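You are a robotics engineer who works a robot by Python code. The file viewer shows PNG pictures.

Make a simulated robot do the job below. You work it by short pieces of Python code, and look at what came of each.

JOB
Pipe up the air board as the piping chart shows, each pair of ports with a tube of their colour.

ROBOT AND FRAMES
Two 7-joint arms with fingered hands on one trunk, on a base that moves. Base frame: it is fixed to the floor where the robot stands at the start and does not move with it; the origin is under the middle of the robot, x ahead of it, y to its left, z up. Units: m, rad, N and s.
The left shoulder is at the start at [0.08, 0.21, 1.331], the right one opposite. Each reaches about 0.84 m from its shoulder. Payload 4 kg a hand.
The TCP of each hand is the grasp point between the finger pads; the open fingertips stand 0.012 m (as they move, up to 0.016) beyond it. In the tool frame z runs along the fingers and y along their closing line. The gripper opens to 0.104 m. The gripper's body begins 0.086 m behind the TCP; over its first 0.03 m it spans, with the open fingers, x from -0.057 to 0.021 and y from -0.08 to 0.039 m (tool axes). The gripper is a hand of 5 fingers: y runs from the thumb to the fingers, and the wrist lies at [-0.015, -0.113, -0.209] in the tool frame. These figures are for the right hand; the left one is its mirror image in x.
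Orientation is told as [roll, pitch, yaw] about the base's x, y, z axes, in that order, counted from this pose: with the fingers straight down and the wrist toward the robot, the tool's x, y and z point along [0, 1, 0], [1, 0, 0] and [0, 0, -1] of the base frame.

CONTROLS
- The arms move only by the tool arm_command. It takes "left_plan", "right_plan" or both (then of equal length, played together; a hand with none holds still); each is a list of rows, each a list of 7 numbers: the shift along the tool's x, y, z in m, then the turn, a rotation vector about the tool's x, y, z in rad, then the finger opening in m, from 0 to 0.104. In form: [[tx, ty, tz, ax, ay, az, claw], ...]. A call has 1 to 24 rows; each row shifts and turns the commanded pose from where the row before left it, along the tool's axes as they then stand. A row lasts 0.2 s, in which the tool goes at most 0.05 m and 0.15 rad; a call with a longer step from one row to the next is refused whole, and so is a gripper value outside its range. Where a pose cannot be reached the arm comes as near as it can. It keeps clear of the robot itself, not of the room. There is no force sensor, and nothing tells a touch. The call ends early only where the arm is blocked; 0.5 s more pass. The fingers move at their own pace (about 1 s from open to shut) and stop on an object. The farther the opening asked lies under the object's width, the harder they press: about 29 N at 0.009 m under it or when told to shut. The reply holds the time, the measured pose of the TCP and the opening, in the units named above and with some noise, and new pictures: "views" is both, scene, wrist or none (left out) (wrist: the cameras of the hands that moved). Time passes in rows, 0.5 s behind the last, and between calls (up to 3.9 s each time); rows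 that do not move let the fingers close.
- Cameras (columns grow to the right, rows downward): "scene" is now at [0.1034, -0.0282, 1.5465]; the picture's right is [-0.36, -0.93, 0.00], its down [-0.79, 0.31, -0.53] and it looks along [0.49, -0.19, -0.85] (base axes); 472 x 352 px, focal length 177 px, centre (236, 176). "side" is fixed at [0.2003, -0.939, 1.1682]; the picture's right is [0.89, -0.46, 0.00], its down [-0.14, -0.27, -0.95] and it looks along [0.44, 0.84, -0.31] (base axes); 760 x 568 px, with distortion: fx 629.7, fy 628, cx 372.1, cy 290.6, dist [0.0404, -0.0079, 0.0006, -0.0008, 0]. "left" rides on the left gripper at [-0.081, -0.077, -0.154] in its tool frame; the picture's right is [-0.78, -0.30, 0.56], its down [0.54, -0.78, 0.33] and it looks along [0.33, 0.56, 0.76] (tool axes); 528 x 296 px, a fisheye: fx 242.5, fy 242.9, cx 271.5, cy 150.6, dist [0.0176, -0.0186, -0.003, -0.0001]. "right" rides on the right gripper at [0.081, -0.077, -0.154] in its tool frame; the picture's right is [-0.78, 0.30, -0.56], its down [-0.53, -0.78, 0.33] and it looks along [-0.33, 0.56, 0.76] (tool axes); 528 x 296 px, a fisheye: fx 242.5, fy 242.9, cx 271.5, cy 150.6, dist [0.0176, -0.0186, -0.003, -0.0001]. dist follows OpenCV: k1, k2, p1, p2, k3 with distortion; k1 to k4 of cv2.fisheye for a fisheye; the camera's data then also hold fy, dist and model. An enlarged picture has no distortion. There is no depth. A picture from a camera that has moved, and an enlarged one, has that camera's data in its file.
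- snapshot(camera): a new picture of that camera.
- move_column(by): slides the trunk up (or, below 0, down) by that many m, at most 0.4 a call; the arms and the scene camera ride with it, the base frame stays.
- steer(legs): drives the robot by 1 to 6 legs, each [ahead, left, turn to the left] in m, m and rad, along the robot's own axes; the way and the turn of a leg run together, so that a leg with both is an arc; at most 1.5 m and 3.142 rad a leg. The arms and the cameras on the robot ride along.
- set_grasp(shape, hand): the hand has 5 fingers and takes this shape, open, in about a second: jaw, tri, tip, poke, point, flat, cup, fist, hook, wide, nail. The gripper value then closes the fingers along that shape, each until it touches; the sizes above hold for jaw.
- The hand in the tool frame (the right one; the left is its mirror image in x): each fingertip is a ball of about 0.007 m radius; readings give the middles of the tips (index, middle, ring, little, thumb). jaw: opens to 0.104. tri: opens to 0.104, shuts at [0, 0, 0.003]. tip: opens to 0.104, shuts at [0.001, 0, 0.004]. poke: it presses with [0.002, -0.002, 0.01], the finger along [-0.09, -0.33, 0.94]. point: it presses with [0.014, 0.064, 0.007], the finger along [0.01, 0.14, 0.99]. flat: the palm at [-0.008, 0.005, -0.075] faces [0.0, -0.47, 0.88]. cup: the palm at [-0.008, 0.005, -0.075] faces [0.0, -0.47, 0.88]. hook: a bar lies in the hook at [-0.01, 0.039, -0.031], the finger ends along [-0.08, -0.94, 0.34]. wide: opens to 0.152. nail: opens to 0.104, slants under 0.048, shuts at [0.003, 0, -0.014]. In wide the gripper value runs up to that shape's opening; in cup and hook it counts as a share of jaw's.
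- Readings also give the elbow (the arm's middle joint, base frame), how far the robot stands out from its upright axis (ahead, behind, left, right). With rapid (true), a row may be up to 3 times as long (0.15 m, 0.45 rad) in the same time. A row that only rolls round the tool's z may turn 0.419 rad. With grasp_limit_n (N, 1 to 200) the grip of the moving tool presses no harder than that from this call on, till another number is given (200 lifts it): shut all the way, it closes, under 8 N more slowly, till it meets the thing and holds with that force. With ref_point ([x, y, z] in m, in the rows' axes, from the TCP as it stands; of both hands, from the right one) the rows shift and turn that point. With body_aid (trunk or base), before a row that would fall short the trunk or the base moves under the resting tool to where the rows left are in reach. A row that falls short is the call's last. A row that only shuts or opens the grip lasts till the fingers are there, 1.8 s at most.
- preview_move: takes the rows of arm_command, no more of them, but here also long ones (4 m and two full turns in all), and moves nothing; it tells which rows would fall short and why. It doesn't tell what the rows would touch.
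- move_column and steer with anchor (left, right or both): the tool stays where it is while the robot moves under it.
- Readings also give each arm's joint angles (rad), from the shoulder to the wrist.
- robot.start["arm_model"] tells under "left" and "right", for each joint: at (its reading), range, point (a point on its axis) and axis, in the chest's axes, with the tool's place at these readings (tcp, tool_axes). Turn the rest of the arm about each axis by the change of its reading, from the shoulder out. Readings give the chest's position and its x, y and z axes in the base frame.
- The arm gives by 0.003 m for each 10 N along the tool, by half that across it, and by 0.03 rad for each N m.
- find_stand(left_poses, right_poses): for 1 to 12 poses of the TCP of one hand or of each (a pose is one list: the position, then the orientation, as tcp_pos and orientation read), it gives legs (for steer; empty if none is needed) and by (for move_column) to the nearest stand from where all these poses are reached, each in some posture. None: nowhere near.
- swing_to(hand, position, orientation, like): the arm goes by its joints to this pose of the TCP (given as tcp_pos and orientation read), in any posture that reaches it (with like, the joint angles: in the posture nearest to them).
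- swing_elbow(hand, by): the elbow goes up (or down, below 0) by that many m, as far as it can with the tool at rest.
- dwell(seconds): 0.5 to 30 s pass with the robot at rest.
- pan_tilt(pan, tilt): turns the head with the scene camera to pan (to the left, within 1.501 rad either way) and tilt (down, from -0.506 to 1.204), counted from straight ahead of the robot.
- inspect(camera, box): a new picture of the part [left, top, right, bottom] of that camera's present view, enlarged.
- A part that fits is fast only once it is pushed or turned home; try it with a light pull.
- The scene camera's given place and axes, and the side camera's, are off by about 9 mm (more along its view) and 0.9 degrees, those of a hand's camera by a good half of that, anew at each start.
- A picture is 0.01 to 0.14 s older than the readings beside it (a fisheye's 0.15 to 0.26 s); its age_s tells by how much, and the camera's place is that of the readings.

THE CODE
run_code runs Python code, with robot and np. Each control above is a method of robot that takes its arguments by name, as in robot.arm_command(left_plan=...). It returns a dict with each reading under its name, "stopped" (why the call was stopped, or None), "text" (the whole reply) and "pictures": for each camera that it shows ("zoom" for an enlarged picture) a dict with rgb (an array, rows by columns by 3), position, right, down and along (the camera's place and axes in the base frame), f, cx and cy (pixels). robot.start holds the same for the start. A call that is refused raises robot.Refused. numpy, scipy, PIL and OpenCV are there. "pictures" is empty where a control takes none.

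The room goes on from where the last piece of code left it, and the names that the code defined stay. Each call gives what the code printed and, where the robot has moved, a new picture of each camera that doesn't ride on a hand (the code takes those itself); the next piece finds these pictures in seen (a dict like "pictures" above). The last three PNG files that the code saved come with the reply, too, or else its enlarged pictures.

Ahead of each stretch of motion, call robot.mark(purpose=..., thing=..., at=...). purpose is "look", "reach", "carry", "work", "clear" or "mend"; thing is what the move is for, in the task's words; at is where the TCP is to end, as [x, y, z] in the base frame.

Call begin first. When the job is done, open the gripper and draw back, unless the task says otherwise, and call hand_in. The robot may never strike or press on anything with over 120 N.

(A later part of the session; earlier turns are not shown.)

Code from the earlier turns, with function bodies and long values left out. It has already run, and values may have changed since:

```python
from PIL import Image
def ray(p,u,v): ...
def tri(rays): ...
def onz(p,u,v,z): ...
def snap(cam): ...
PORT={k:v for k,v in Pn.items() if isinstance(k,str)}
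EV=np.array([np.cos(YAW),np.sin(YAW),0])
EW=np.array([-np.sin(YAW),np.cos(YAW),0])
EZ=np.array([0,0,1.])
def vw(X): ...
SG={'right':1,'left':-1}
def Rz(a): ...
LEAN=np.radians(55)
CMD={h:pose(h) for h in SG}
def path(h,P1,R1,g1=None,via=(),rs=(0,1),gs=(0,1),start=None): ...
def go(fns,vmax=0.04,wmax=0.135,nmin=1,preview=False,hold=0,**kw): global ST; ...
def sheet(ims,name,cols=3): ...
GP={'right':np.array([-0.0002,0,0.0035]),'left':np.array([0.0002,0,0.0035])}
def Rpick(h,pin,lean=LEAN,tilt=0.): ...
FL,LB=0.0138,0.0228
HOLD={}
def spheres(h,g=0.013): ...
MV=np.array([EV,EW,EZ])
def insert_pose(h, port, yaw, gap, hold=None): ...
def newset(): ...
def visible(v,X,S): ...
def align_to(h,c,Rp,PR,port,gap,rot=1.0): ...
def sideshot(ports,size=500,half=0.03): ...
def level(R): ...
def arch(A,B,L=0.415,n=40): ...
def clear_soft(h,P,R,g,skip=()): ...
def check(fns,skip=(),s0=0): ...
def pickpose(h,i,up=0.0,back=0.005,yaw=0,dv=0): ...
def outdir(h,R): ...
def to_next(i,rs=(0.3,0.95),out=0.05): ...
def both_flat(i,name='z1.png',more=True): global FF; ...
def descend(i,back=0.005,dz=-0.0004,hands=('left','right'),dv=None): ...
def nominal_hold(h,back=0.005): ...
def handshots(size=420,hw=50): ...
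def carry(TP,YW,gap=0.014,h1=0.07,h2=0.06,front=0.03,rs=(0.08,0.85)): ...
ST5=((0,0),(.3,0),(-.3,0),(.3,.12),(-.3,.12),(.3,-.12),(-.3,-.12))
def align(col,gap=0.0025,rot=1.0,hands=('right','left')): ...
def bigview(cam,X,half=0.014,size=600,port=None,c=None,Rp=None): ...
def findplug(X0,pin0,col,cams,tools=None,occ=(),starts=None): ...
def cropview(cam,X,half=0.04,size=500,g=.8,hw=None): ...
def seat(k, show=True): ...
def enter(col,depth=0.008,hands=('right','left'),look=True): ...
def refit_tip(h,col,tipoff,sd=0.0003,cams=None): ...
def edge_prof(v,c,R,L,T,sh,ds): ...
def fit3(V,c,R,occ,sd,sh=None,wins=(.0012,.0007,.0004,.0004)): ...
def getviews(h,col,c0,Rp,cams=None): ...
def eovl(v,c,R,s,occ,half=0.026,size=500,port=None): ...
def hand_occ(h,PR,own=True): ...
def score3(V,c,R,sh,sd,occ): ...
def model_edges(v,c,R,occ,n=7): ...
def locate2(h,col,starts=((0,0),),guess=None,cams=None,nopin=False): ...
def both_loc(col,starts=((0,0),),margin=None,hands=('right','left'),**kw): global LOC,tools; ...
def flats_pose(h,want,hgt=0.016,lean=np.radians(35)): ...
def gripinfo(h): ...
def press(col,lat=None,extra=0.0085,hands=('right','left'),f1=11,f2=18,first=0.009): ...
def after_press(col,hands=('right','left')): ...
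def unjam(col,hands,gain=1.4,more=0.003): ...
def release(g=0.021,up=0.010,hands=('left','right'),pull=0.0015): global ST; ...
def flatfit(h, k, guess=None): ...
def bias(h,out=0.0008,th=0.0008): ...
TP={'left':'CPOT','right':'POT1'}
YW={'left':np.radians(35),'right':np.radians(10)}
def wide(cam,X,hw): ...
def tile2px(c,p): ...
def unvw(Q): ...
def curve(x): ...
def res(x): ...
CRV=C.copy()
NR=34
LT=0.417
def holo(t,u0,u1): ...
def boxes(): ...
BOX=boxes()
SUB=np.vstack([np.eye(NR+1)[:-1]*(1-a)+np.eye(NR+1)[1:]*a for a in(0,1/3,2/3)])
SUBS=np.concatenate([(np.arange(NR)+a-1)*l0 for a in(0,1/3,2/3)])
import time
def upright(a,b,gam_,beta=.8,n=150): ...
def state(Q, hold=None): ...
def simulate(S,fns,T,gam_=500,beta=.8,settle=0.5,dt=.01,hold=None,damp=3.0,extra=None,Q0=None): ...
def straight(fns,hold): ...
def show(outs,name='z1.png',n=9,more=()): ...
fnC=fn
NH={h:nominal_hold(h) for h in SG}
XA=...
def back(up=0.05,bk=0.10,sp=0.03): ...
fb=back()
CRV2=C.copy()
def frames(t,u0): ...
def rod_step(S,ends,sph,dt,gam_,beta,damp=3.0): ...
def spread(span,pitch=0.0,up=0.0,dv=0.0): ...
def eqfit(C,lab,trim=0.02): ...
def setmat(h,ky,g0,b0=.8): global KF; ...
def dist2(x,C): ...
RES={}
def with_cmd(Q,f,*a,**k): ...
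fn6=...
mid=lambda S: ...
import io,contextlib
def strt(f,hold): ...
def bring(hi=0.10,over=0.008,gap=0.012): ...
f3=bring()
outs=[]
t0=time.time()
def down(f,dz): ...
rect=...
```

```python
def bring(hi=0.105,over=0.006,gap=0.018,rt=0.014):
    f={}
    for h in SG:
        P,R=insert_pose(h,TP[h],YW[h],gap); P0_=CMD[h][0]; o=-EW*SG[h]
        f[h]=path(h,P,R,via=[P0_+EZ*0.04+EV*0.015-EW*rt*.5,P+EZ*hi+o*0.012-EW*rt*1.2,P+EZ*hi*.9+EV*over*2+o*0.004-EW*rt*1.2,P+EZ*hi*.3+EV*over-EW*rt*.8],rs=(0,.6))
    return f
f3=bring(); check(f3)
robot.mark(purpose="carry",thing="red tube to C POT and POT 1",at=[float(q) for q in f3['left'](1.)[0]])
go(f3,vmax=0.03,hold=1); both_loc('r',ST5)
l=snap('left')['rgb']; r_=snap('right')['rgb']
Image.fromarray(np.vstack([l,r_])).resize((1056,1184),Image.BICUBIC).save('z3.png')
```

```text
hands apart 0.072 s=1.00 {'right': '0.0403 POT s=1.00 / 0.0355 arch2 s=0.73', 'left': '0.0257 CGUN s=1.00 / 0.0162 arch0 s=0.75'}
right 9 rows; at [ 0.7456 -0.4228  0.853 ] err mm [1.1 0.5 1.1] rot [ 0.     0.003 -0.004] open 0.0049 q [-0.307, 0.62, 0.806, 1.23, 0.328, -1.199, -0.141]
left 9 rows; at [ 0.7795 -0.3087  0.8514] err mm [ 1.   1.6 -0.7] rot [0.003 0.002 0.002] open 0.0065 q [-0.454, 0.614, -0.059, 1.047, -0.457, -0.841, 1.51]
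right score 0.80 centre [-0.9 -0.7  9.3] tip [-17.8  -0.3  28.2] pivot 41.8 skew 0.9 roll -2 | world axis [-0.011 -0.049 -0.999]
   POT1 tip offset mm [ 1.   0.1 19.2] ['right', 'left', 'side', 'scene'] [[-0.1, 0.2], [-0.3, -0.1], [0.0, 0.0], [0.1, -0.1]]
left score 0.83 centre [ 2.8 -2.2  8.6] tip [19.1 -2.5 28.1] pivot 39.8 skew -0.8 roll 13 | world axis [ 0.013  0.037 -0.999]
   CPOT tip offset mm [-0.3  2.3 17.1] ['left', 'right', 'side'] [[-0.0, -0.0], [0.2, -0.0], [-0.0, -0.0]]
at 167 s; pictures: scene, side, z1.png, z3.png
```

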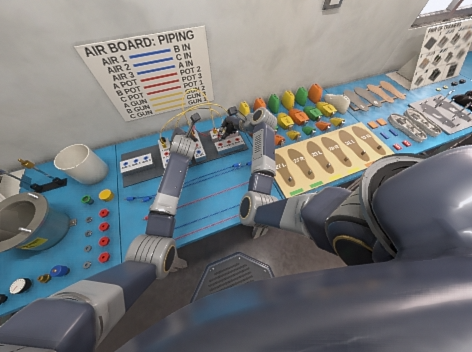

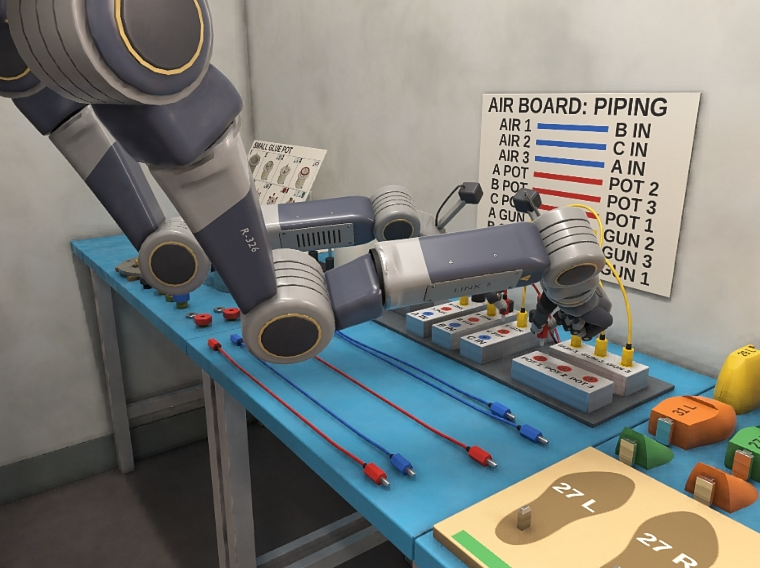

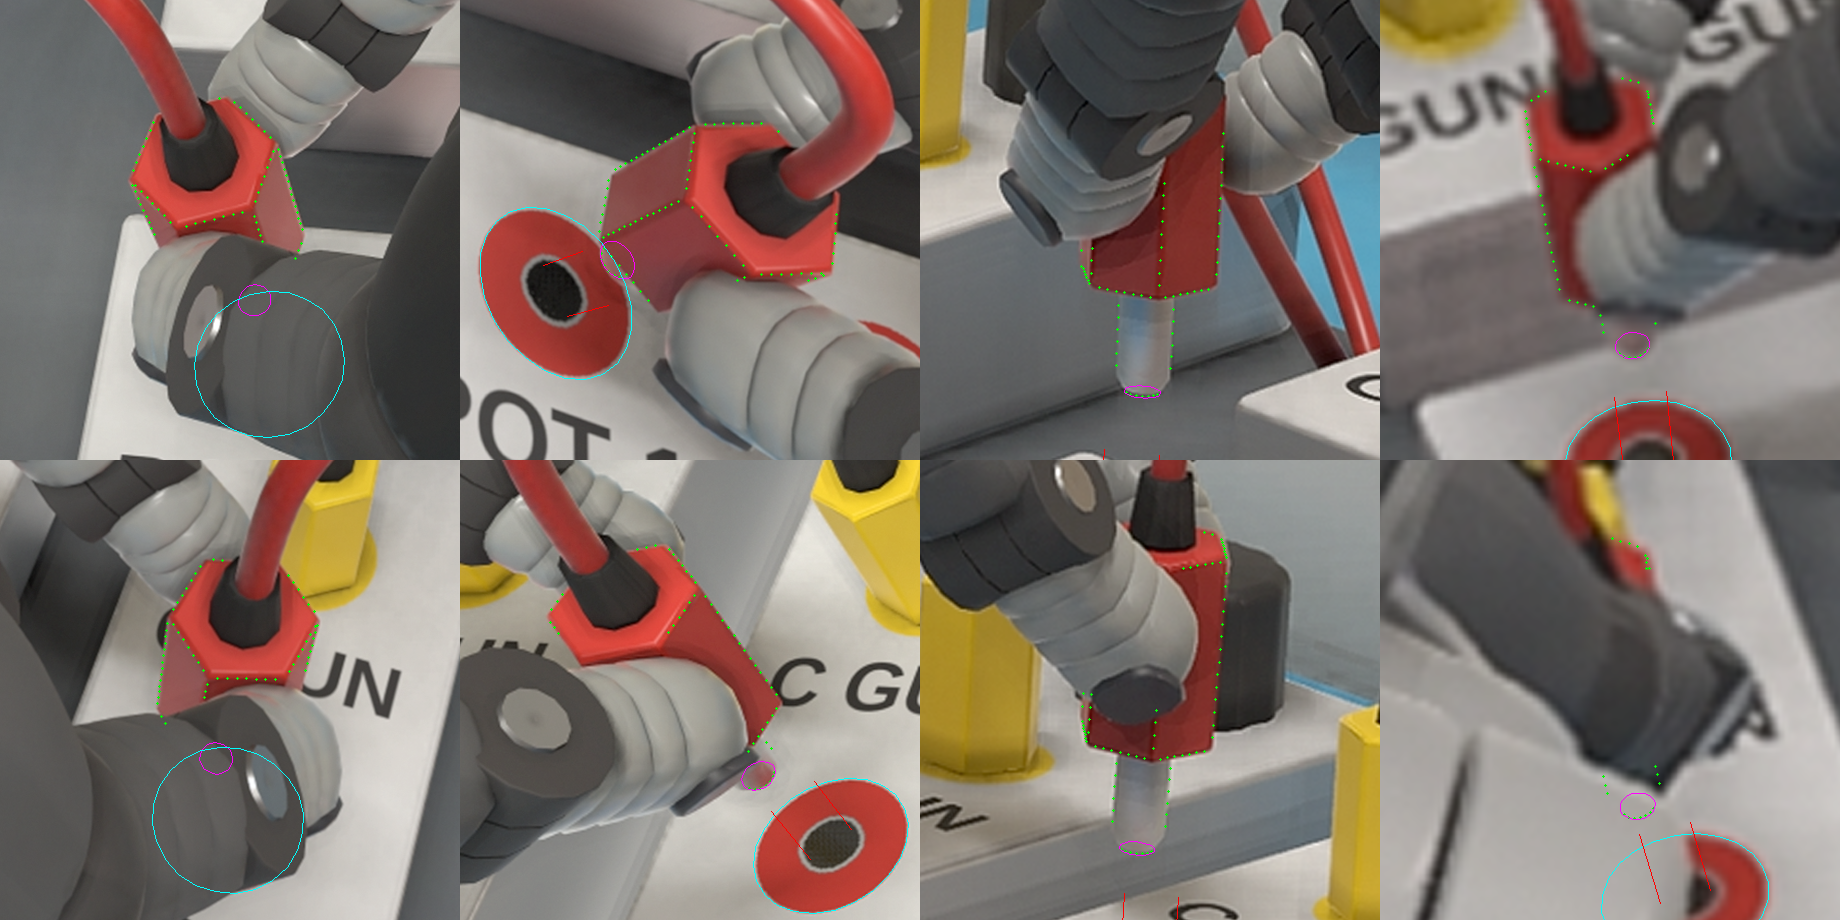

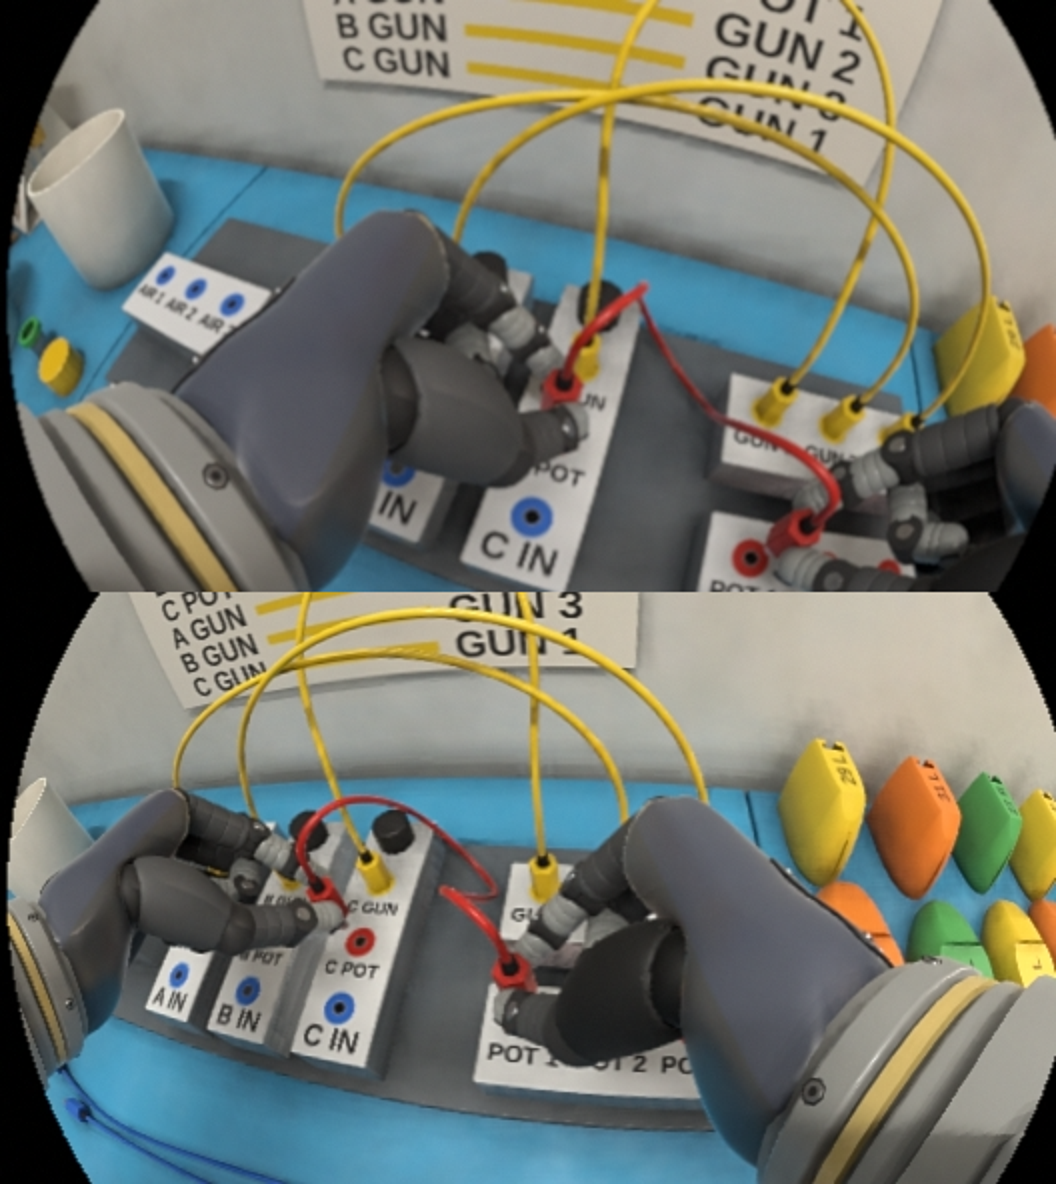

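```python
robot.mark(purpose="carry",thing="red plugs over C POT and POT 1",at=[float(q) for q in PORT['CPOT']+EZ*0.036])
align('r')
for h in SG: gripinfo(h)
```

```text
hands apart 0.071 s=0.00 {'right': '0.0241 POT s=1.00 / 0.0393 arch1 s=0.00', 'left': '0.0174 CGUN s=1.00 / 0.0215 arch0 s=0.58'}
right 3 rows; at [ 0.7427 -0.4247  0.8368] err mm [-1.7 -0.6  1.3] rot [ 0.001  0.001 -0.   ] open 0.0049 q [-0.288, 0.599, 0.831, 1.185, 0.405, -1.171, -0.195]
left 3 rows; at [ 0.78   -0.3107  0.837 ] err mm [-0.7 -0.   0.5] rot [ 0.001 -0.005 -0.002] open 0.009 q [-0.449, 0.607, -0.049, 1.012, -0.44, -0.789, 1.531]
right score 0.76 centre [-1.  -0.3  9.4] tip [-18.   -0.3  28.3] pivot 42.0 skew -0.0 roll -3 | world axis [-0.015  0.001 -1.   ]
   POT1 tip offset mm [-1.6 -0.7  3.9] ['right', 'left', 'side', 'scene'] [[-1.1, -1.0], [0.3, -0.8], [-0.1, 0.1], [0.1, 0.1]]
left score 0.80 centre [ 2.3 -1.5  8. ] tip [18.4 -1.7 27.6] pivot 39.3 skew -0.3 roll 13 | world axis [ 0.016 -0.002 -1.   ]
   CPOT tip offset mm [ 0.2 -0.5  3.6] ['left', 'right', 'side'] [[0.3, 0.2], [-0.7, -0.3], [0.0, 0.0]]
right pinch 16.1 mm above the front face, outward of axis 2.6 axis at pinch over port [-1.1 -0.7 33.9]
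left pinch 16.5 mm above the front face, outward of axis 0.9 axis at pinch over port [-0.3 -0.5 34.1]
at 168 s; pictures: scene, side, z1.png
```

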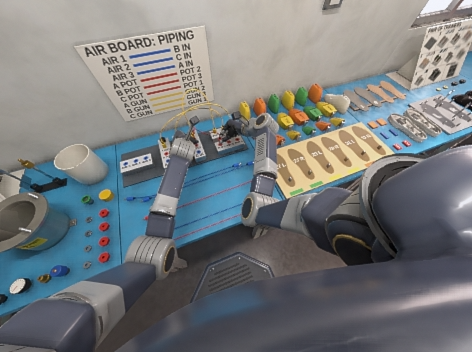

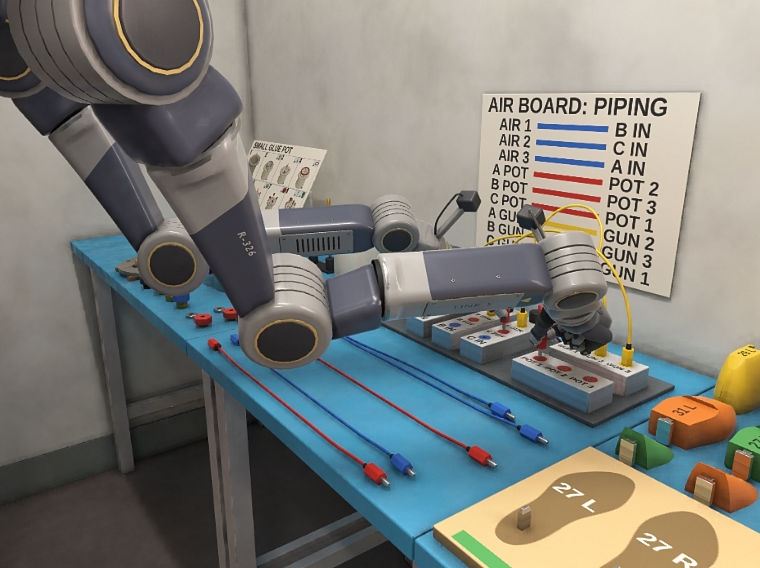

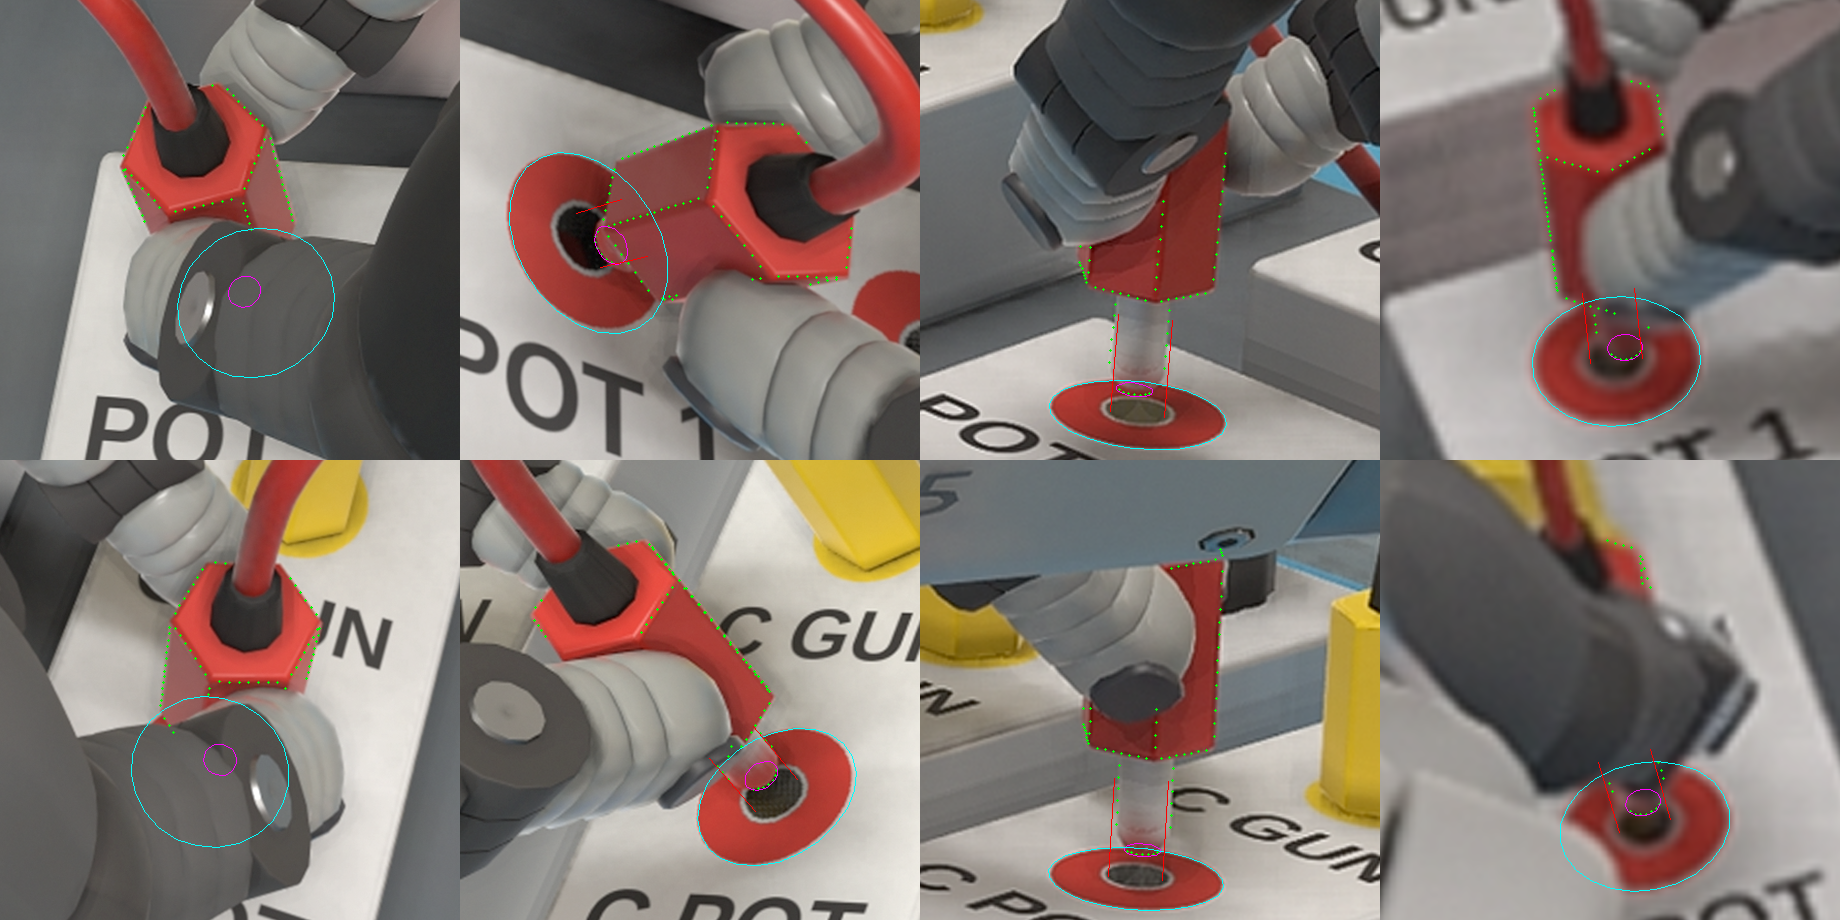

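```python
robot.mark(purpose="work",thing="push the red plugs into C POT and POT 1",at=[float(q) for q in PORT['CPOT']+EZ*0.02])
enter('r')
for h in SG: gripinfo(h)
```

```text
right at [ 0.7444 -0.4247  0.8249] err mm [ 0.  -0.6 -0.3] rot [-0.     0.002 -0.001] open 0.0001 
left at [ 0.7783 -0.3099  0.8275] err mm [-1.5  1.   2.4] rot [-0.001 -0.004  0.002] open 0.0091 
[[-0.0006, 0.0111, 0.0036], [0.0001, -0.0138, 0.0033]] [[0.0014, 0.0064, 0.0044], [0.0003, -0.0066, 0.0033]]
right score 0.06 centre [-4.1 -4.3 17.1] tip [-23.2   2.7  32.2] pivot 51.8 skew 15.8 roll -7 | world axis [ 0.229 -0.208 -0.951]
   POT1 tip offset mm [  2.7  -1.8 -14.9] ['right', 'left'] [[-0.0, 0.1], [0.0, 0.0]]
left score 0.74 centre [ 1.  -1.8  7.3] tip [16.2 -1.9 27.6] pivot 36.8 skew -0.1 roll 17 | world axis [ 0.047 -0.038 -0.998]
   CPOT tip offset mm [ 0.  -0.2 -4.3] ['left', 'right', 'side'] [[0.1, -0.0], [0.1, -0.1], [-0.0, 0.0]]
right pinch 21.8 mm above the front face, outward of axis 7.0 axis at pinch over port [-5.5  5.6 19.2]
left pinch 15.2 mm above the front face, outward of axis 1.3 axis at pinch over port [-1.4  0.9 24.8]
at 169 s; pictures: scene, side, z1.png
```

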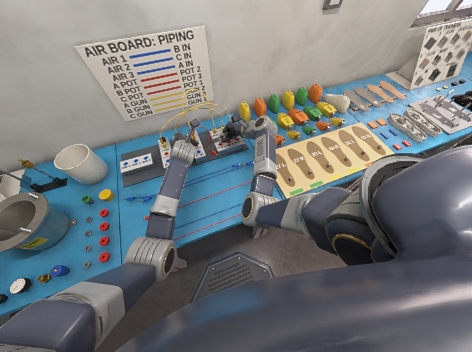

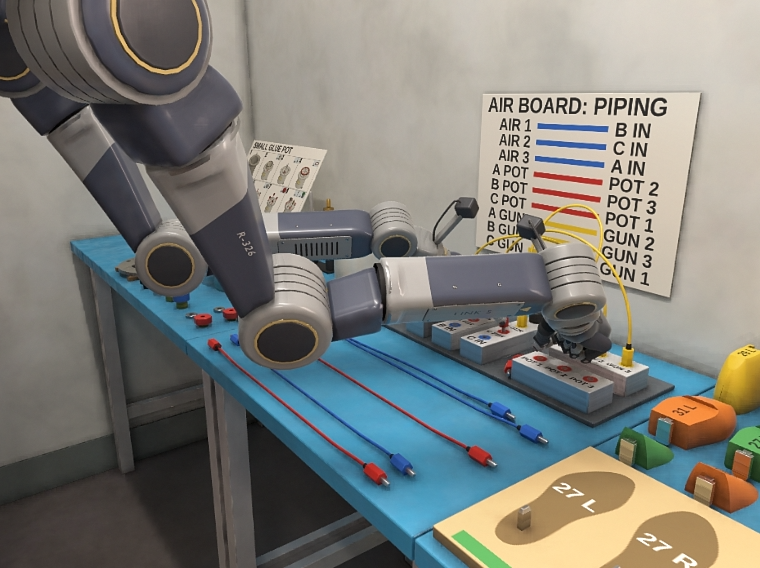

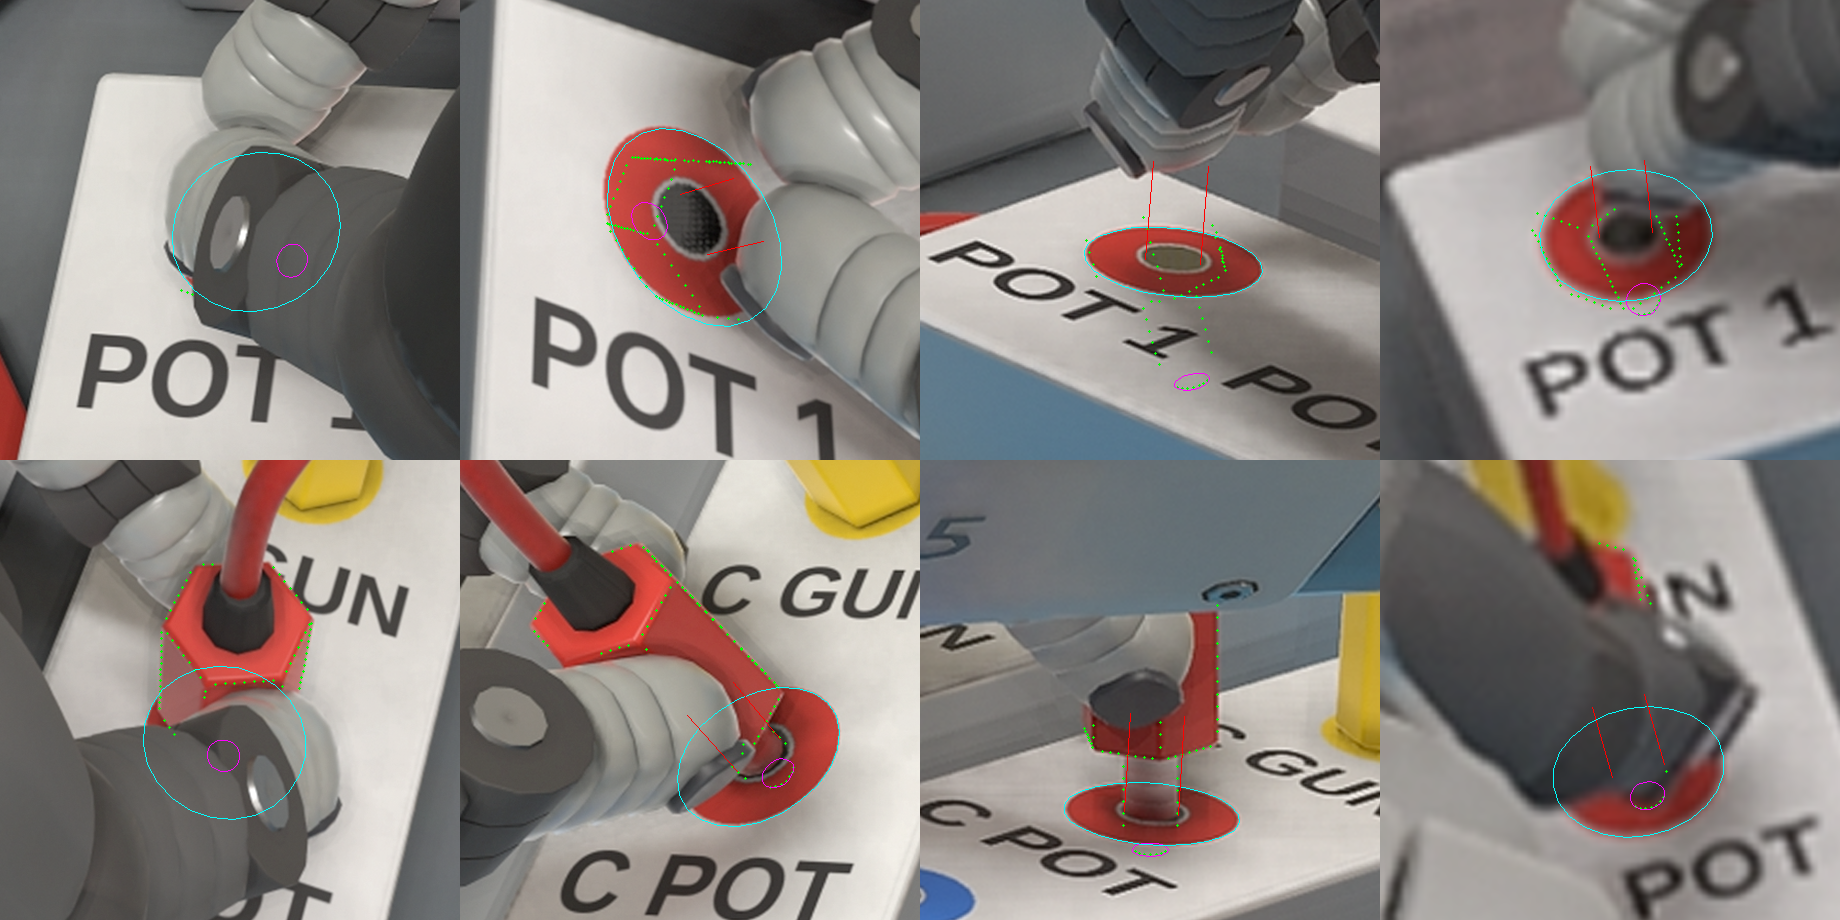

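```python
X=PORT['POT1']+EW*0.04-EZ*0.015
W={'left':wide('left',X,80),'right':wide('right',X,80),'side':wide('side',X,70),'scene':wide('scene',X,38)}
sheet([Image.fromarray(W[c]['rgb']).resize((700,700)) for c in W],'z1.png',2)
```

```text
at 169 s; pictures: z1.png
```

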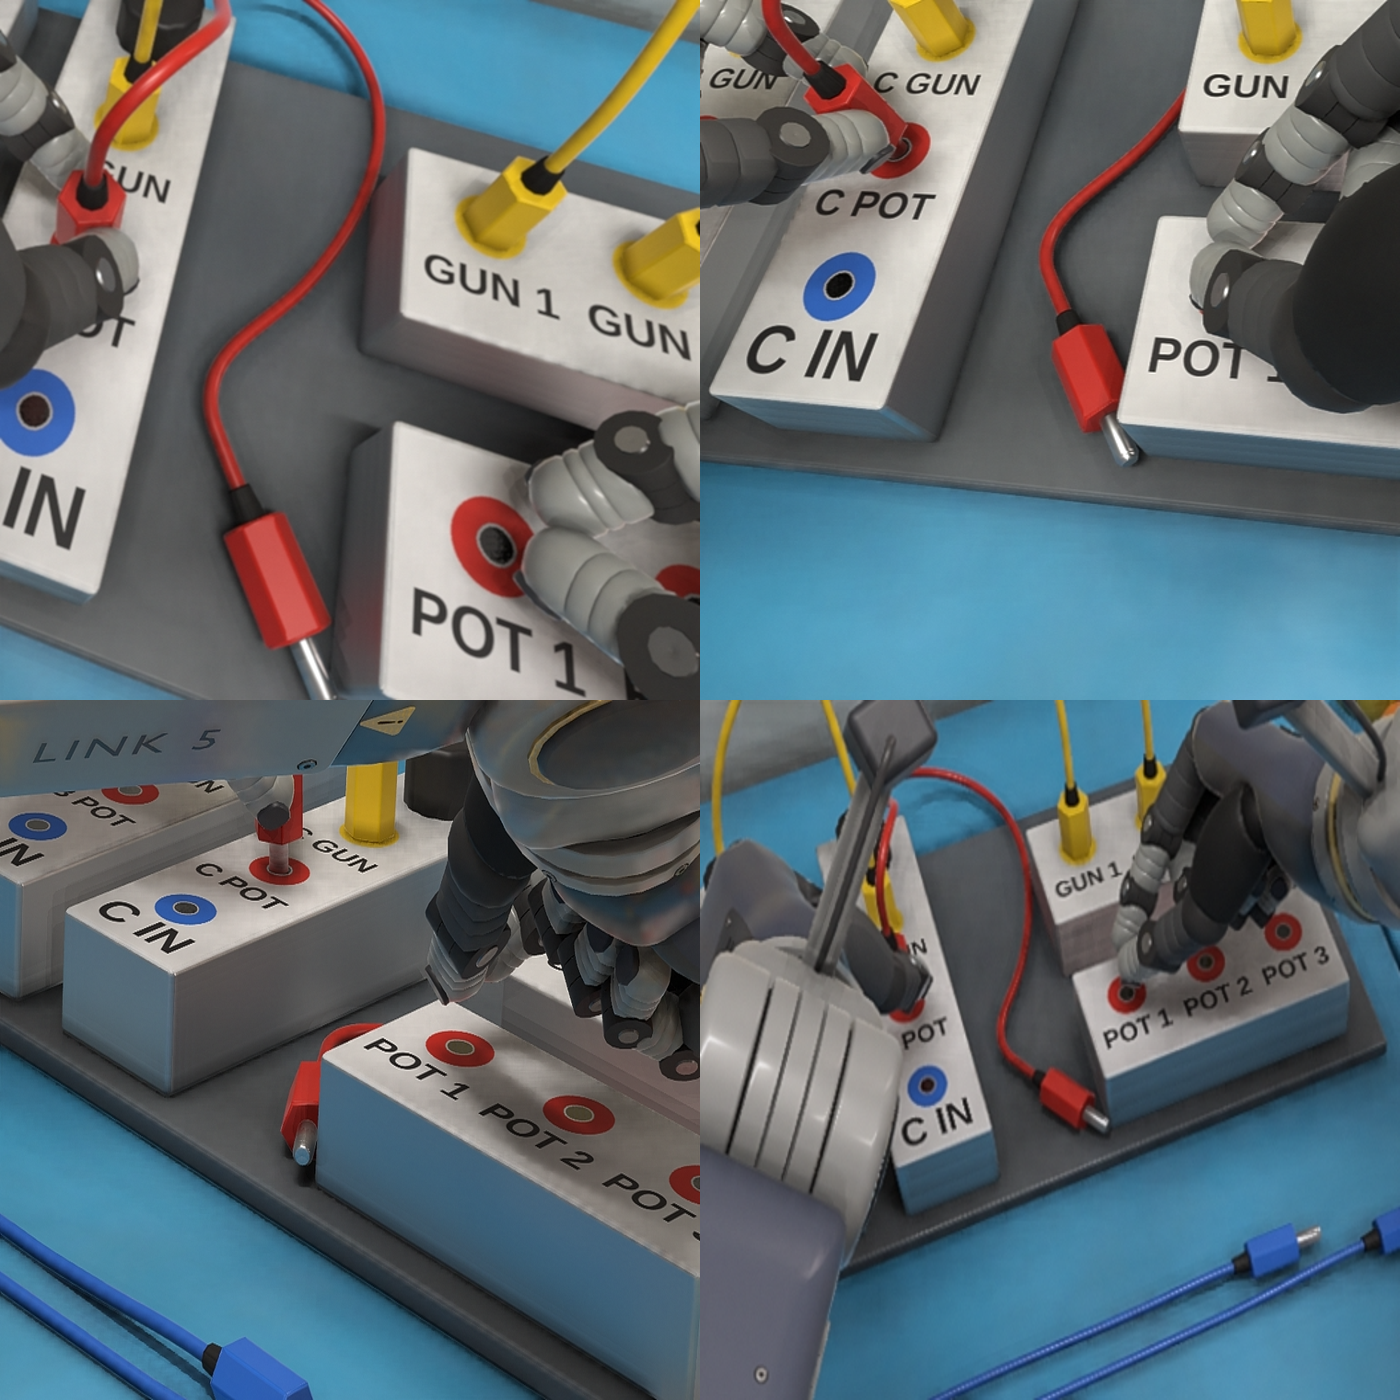

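```python
lat={'left':bias('left',0.002,0.0005)}; print(np.round(vw(lat['left'])*1000,1))
robot.mark(purpose="work",thing="press the red plug home in C POT",at=[float(q) for q in PORT['CPOT']+EZ*0.015])
press('r',lat=lat,hands=('left',))
```

```text
left pinch 15.2 mm above the front face, outward of axis 1.3 axis at pinch over port [-1.4  0.9 24.8]
[-0.2  0.4  0. ]
left at [ 0.7799 -0.3099  0.8238] err mm [0.4 0.6 7.7] rot [-0.002 -0.004  0.   ] open 0.008 
left at [ 0.7809 -0.3087  0.8174] err mm [1.4 1.8 9.5] rot [-0.003 -0.009  0.003] open 0.0071 
[[-0.0011, 0.009, 0.0041], [-0.0017, -0.0134, 0.003]] [[0.0019, 0.0049, 0.0037], [0.0002, -0.0046, 0.0033]]
left tips over port [array([ 9.4,  6.5, 15. ]), array([-9. , -6.2, 15.7])]
left score 0.70 centre [ 1.3 -0.6  6.7] tip [17.9 -1.9 25.9] pivot 40.8 skew -2.9 roll 25 | world axis [-0.028 -0.012 -1.   ]
   CPOT tip offset mm [  0.9   0.8 -14.2] ['left', 'right', 'side'] [[0.1, 0.0], [-0.9, -0.6], [0.0, 0.1]]
at 171 s; pictures: scene, side, z1.png
```

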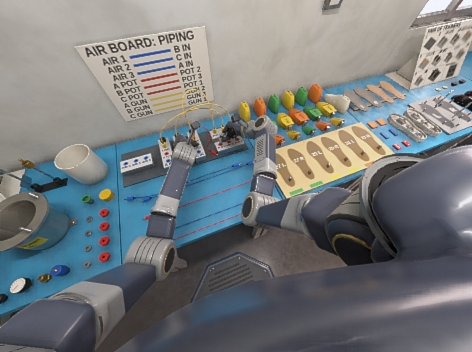

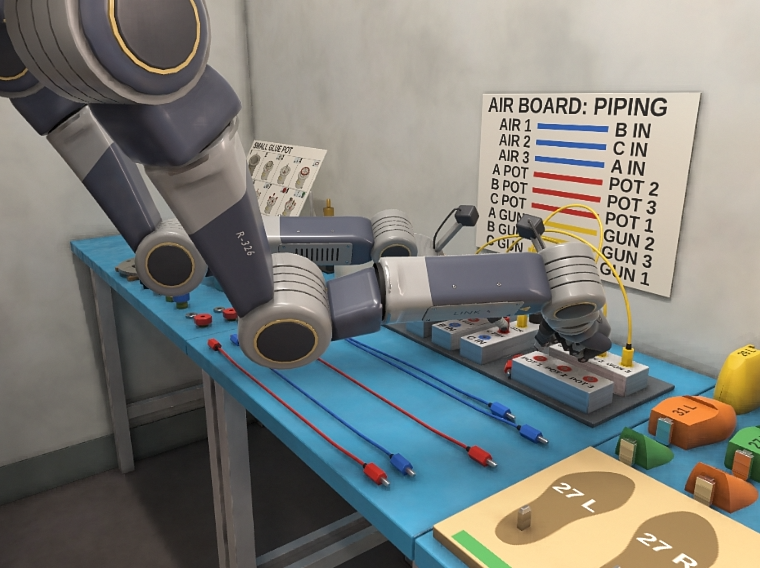

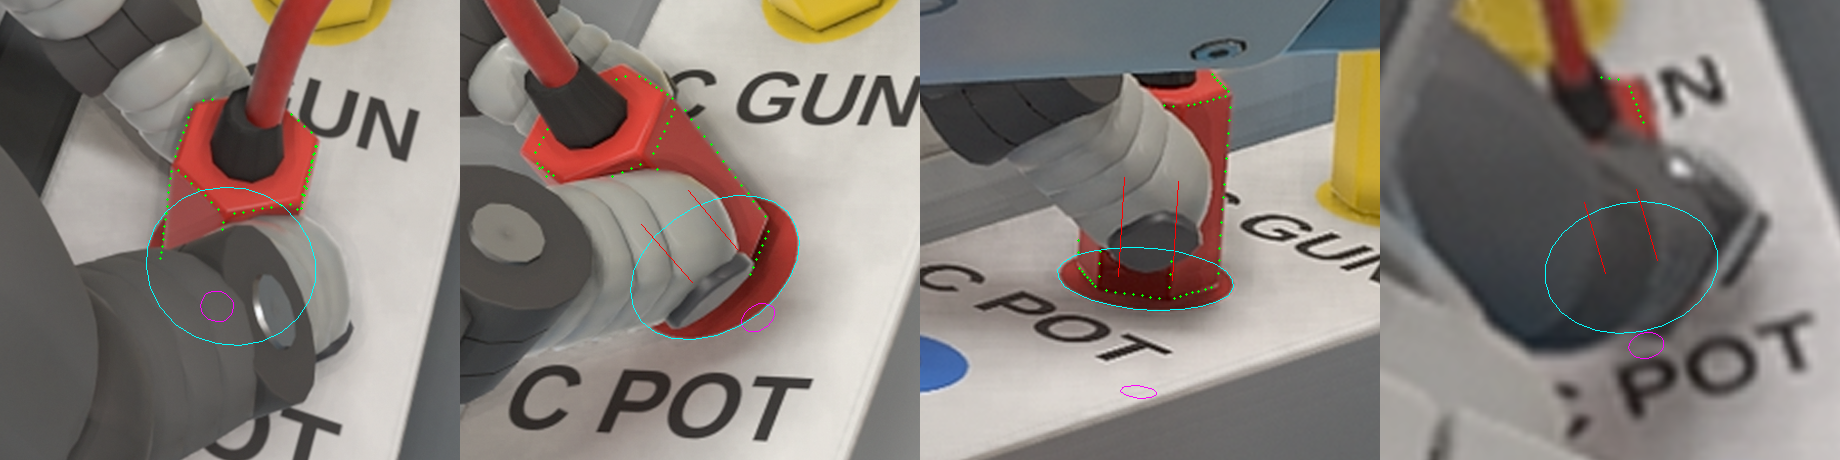

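```python
tools=newset()
X=unvw([0.725,-0.372,0.778])
def cv2_(cam,X,half,size,hw=None): return cropview(cam,X,half,size,hw=hw)
W={'left':cv2_('left',X,.055,700,55),'right':cv2_('right',X,.055,700,55),'side':cv2_('side',X,.055,700),'scene':cv2_('scene',X,.055,700)}
sheet([Image.fromarray(W[c]['rgb']) for c in W],'z1.png',2)
```

```text
at 171 s; pictures: z1.png
```

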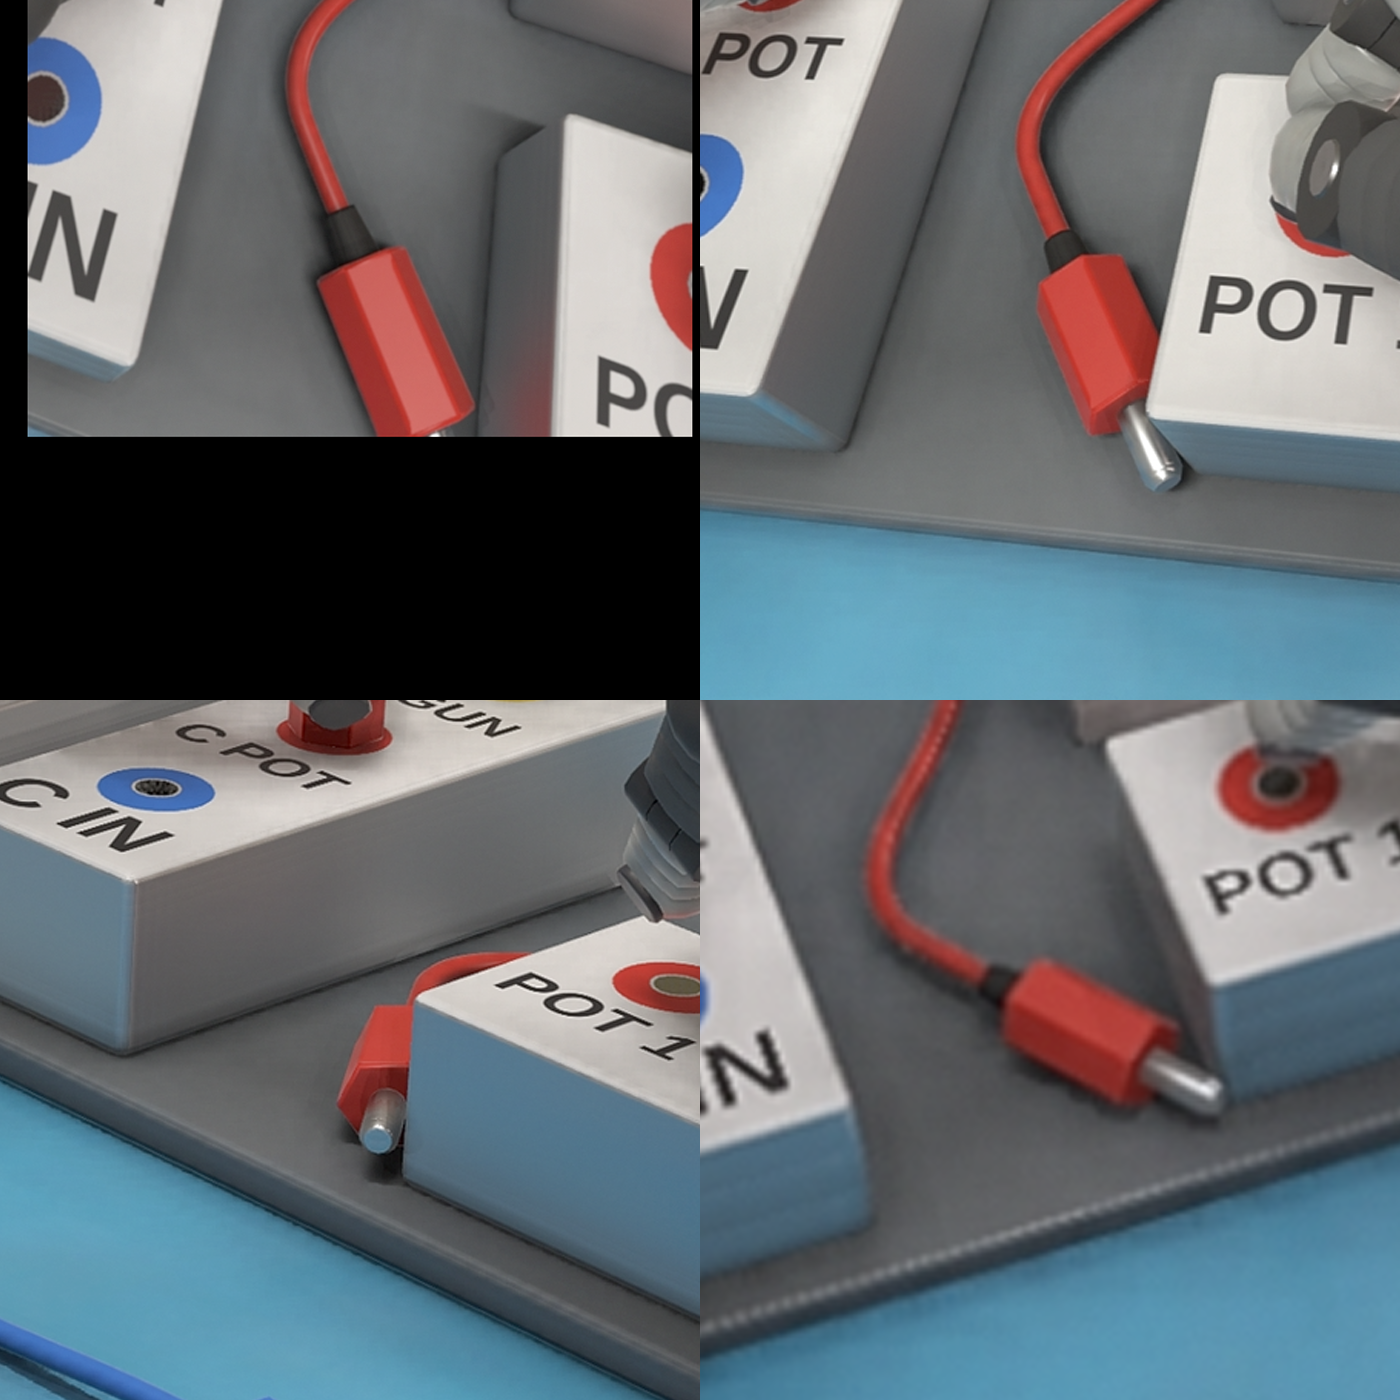

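```python
def T3(lab,**k):
    X,e=tri([ray(W[c],*p) for c,p in k.items()]); print(lab,vw(X),np.round(np.array(e)*1000,1)); return X
pt=T3('pin tip',right=(465,477),side=(379,437),scene=(513,397))
bt=T3('boot end',left=(340,209),right=(360,238),scene=(285,277))
T3('POT front-left top',right=(447,416),side=(414,294),scene=(518,284))
T3('POT front-left bottom',side=(404,482),scene=(528,402),right=(490,472))
T3('POT rear-left top',left=(567,115),right=(517,74),scene=(408,45))
T3('C front-right top',left=(132,365),right=(58,393),side=(133,180),scene=(150,408))
T3('C front-right bottom',right=(143,451),side=(130,356),scene=(172,530))
T3('tube bend',left=(295,75),right=(328,135),scene=(182,170))
print('plate edge',[vw(onz(W['right'],*p,0.768)) for p in((50,505),(650,565))])
```

```text
pin tip [ 0.7085 -0.3935  0.7757] [0.3 0.1 0.2]
boot end [ 0.7448 -0.3676  0.7753] [0.4 0.5 0.4]
POT front-left top [ 0.7104 -0.3969  0.8001] [0.2 0.2 0.3]
POT front-left bottom [ 0.7114 -0.396   0.7689] [0.5 0.5 0.7]
POT rear-left top [ 0.7644 -0.3963  0.7978] [0.2 0.2 0.2]
C front-right top [ 0.71   -0.3381  0.7984] [0.5 0.5 0.7 0.6]
C front-right bottom [ 0.7102 -0.3376  0.7678] [0.6 1.4 1. ]
tube bend [ 0.7628 -0.3573  0.7812] [1.9 3.3 3.4]
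plate edge [array([ 0.7003, -0.3253,  0.768 ]), array([ 0.7002, -0.4219,  0.768 ])]
at 171 s; pictures: none, as the robot has not moved
```

```python
ax=(pt-bt)*[1,1,0]; ax/=np.linalg.norm(ax); bt[2]=0.7755; cP=bt+ax*(0.008+LB/2)
BOXG=np.array([[[.7102,-.338,0],[.877,-.29,.8001]],[[.7105,-.53,0],[.7655,-.3965,.8001]],[[.789,-.53,0],[.845,-.3965,.8001]]])
def clear_gap(h,P,R,g):
    S=spheres(h,g); S=np.vstack([S,(S[[0,1,6,7]]+S[[1,2,7,8]])/2]); X=(P+S[:,:3]@R.T)@MV.T
    o=[(np.linalg.norm(np.maximum(np.maximum(lo-X,X-hi),0),axis=1)-S[:,3]) for lo,hi in BOXG]; q=vw(PORT['CPOT']); o.append(np.hypot(np.maximum(np.hypot(X[:,0]-q[0],X[:,1]-q[1])-.008,0),np.maximum(X[:,2]-.86,0))-S[:,3])
    o=np.array(o); j=np.unravel_index(o.argmin(),o.shape); return o.min(),j
def gap_pose(h,al,yaw,lean,tilt,side=0.,up=0.):
    a=Rz(yaw)@ax; R=Rpick(h,a*(1 if h=='right' else -1),lean=lean*(1 if h=='right' else -1),tilt=tilt); G=bt+ax*al+np.cross(EZ,ax)*side+EZ*up
    return G-R@GP[h],R
print(LEAN,GP)
for h in('right','left'):
  for al,g,nm in((0.003,0.012,'boot'),(0.011,0.019,'body rear')):
    rs_=[]
    for yaw in np.radians(np.arange(-30,31,10)):
      for lean in np.radians(np.arange(-50,56,10)):
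        for tilt in np.radians([-15,-8,0,8,15]):
            P,R=gap_pose(h,al,yaw,lean,tilt); c_,j=clear_gap(h,P,R,g); rs_.append((round(c_*1000,1),round(np.degrees(yaw)),round(np.degrees(lean)),round(np.degrees(tilt)),tuple(map(int,j))))
    rs_.sort(reverse=True); print(h,nm,rs_[:6]); print('   yaw 0:',[r for r in rs_ if r[1]==0 and r[3]==0][:6])
```

```text
0.9599310885968813 {'right': array([-0.0002,  0.    ,  0.0035]), 'left': array([0.0002, 0.    , 0.0035])}
right boot [(np.float64(6.5), 30, 0, -15, (1, 17)), (np.float64(3.7), 30, 20, 8, (3, 25)), (np.float64(3.6), 30, 10, -8, (0, 34)), (np.float64(3.5), 30, 0, -8, (1, 11)), (np.float64(3.2), 20, 0, -8, (1, 11)), (np.float64(3.1), 30, 10, 0, (1, 11))]
   yaw 0: [(np.float64(0.8), 0, 10, 0, (1, 11)), (np.float64(-1.1), 0, 0, 0, (1, 11)), (np.float64(-2.5), 0, 20, 0, (0, 34)), (np.float64(-4.0), 0, -10, 0, (1, 11)), (np.float64(-9.0), 0, -20, 0, (1, 15)), (np.float64(-10.0), 0, -30, 0, (1, 11))]
right body rear [(np.float64(5.6), 30, 10, -8, (1, 11)), (np.float64(5.0), 30, 0, -15, (1, 17)), (np.float64(4.6), 30, 10, -15, (0, 2)), (np.float64(3.9), 20, 10, -8, (0, 34)), (np.float64(3.8), 30, 20, 0, (1, 11)), (np.float64(3.4), 20, 0, -15, (1, 7))]
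   yaw 0: [(np.float64(-3.1), 0, 20, 0, (1, 36)), (np.float64(-5.3), 0, 10, 0, (1, 36)), (np.float64(-6.7), 0, 0, 0, (1, 36)), (np.float64(-7.3), 0, -10, 0, (1, 7)), (np.float64(-7.9), 0, 30, 0, (3, 25)), (np.float64(-9.0), 0, -20, 0, (1, 15))]
left boot [(np.float64(5.8), 30, -10, -15, (1, 36)), (np.float64(4.7), 30, 0, -15, (0, 17)), (np.float64(4.1), 20, -10, -15, (1, 36)), (np.float64(3.6), 30, 0, 8, (3, 19)), (np.float64(3.4), 30, -10, -8, (1, 36)), (np.float64(3.3), 30, 0, 15, (1, 36))]
   yaw 0: [(np.float64(-3.5), 0, 0, 0, (1, 36)), (np.float64(-6.3), 0, -10, 0, (1, 36)), (np.float64(-9.2), 0, -20, 0, (1, 36)), (np.float64(-9.2), 0, -30, 0, (1, 36)), (np.float64(-9.2), 0, -40, 0, (1, 36)), (np.float64(-9.5), 0, -50, 0, (1, 8))]
left body rear [(np.float64(4.3), 30, 0, -15, (1, 7)), (np.float64(2.4), 30, 0, -8, (1, 36)), (np.float64(1.6), 30, -10, -15, (1, 36)), (np.float64(1.4), 20, 0, -15, (1, 7)), (np.float64(-0.4), 20, 0, -8, (1, 36)), (np.float64(-0.6), 30, 10, -15, (0, 17))]
   yaw 0: [(np.float64(-6.7), 0, 10, 0, (1, 36)), (np.float64(-7.1), 0, 0, 0, (1, 7)), (np.float64(-8.6), 0, -10, 0, (1, 7)), (np.float64(-9.2), 0, -20, 0, (1, 36)), (np.float64(-9.2), 0, -30, 0, (1, 36)), (np.float64(-9.2), 0, -40, 0, (1, 36))]
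at 171 s; pictures: none, as the robot has not moved
```

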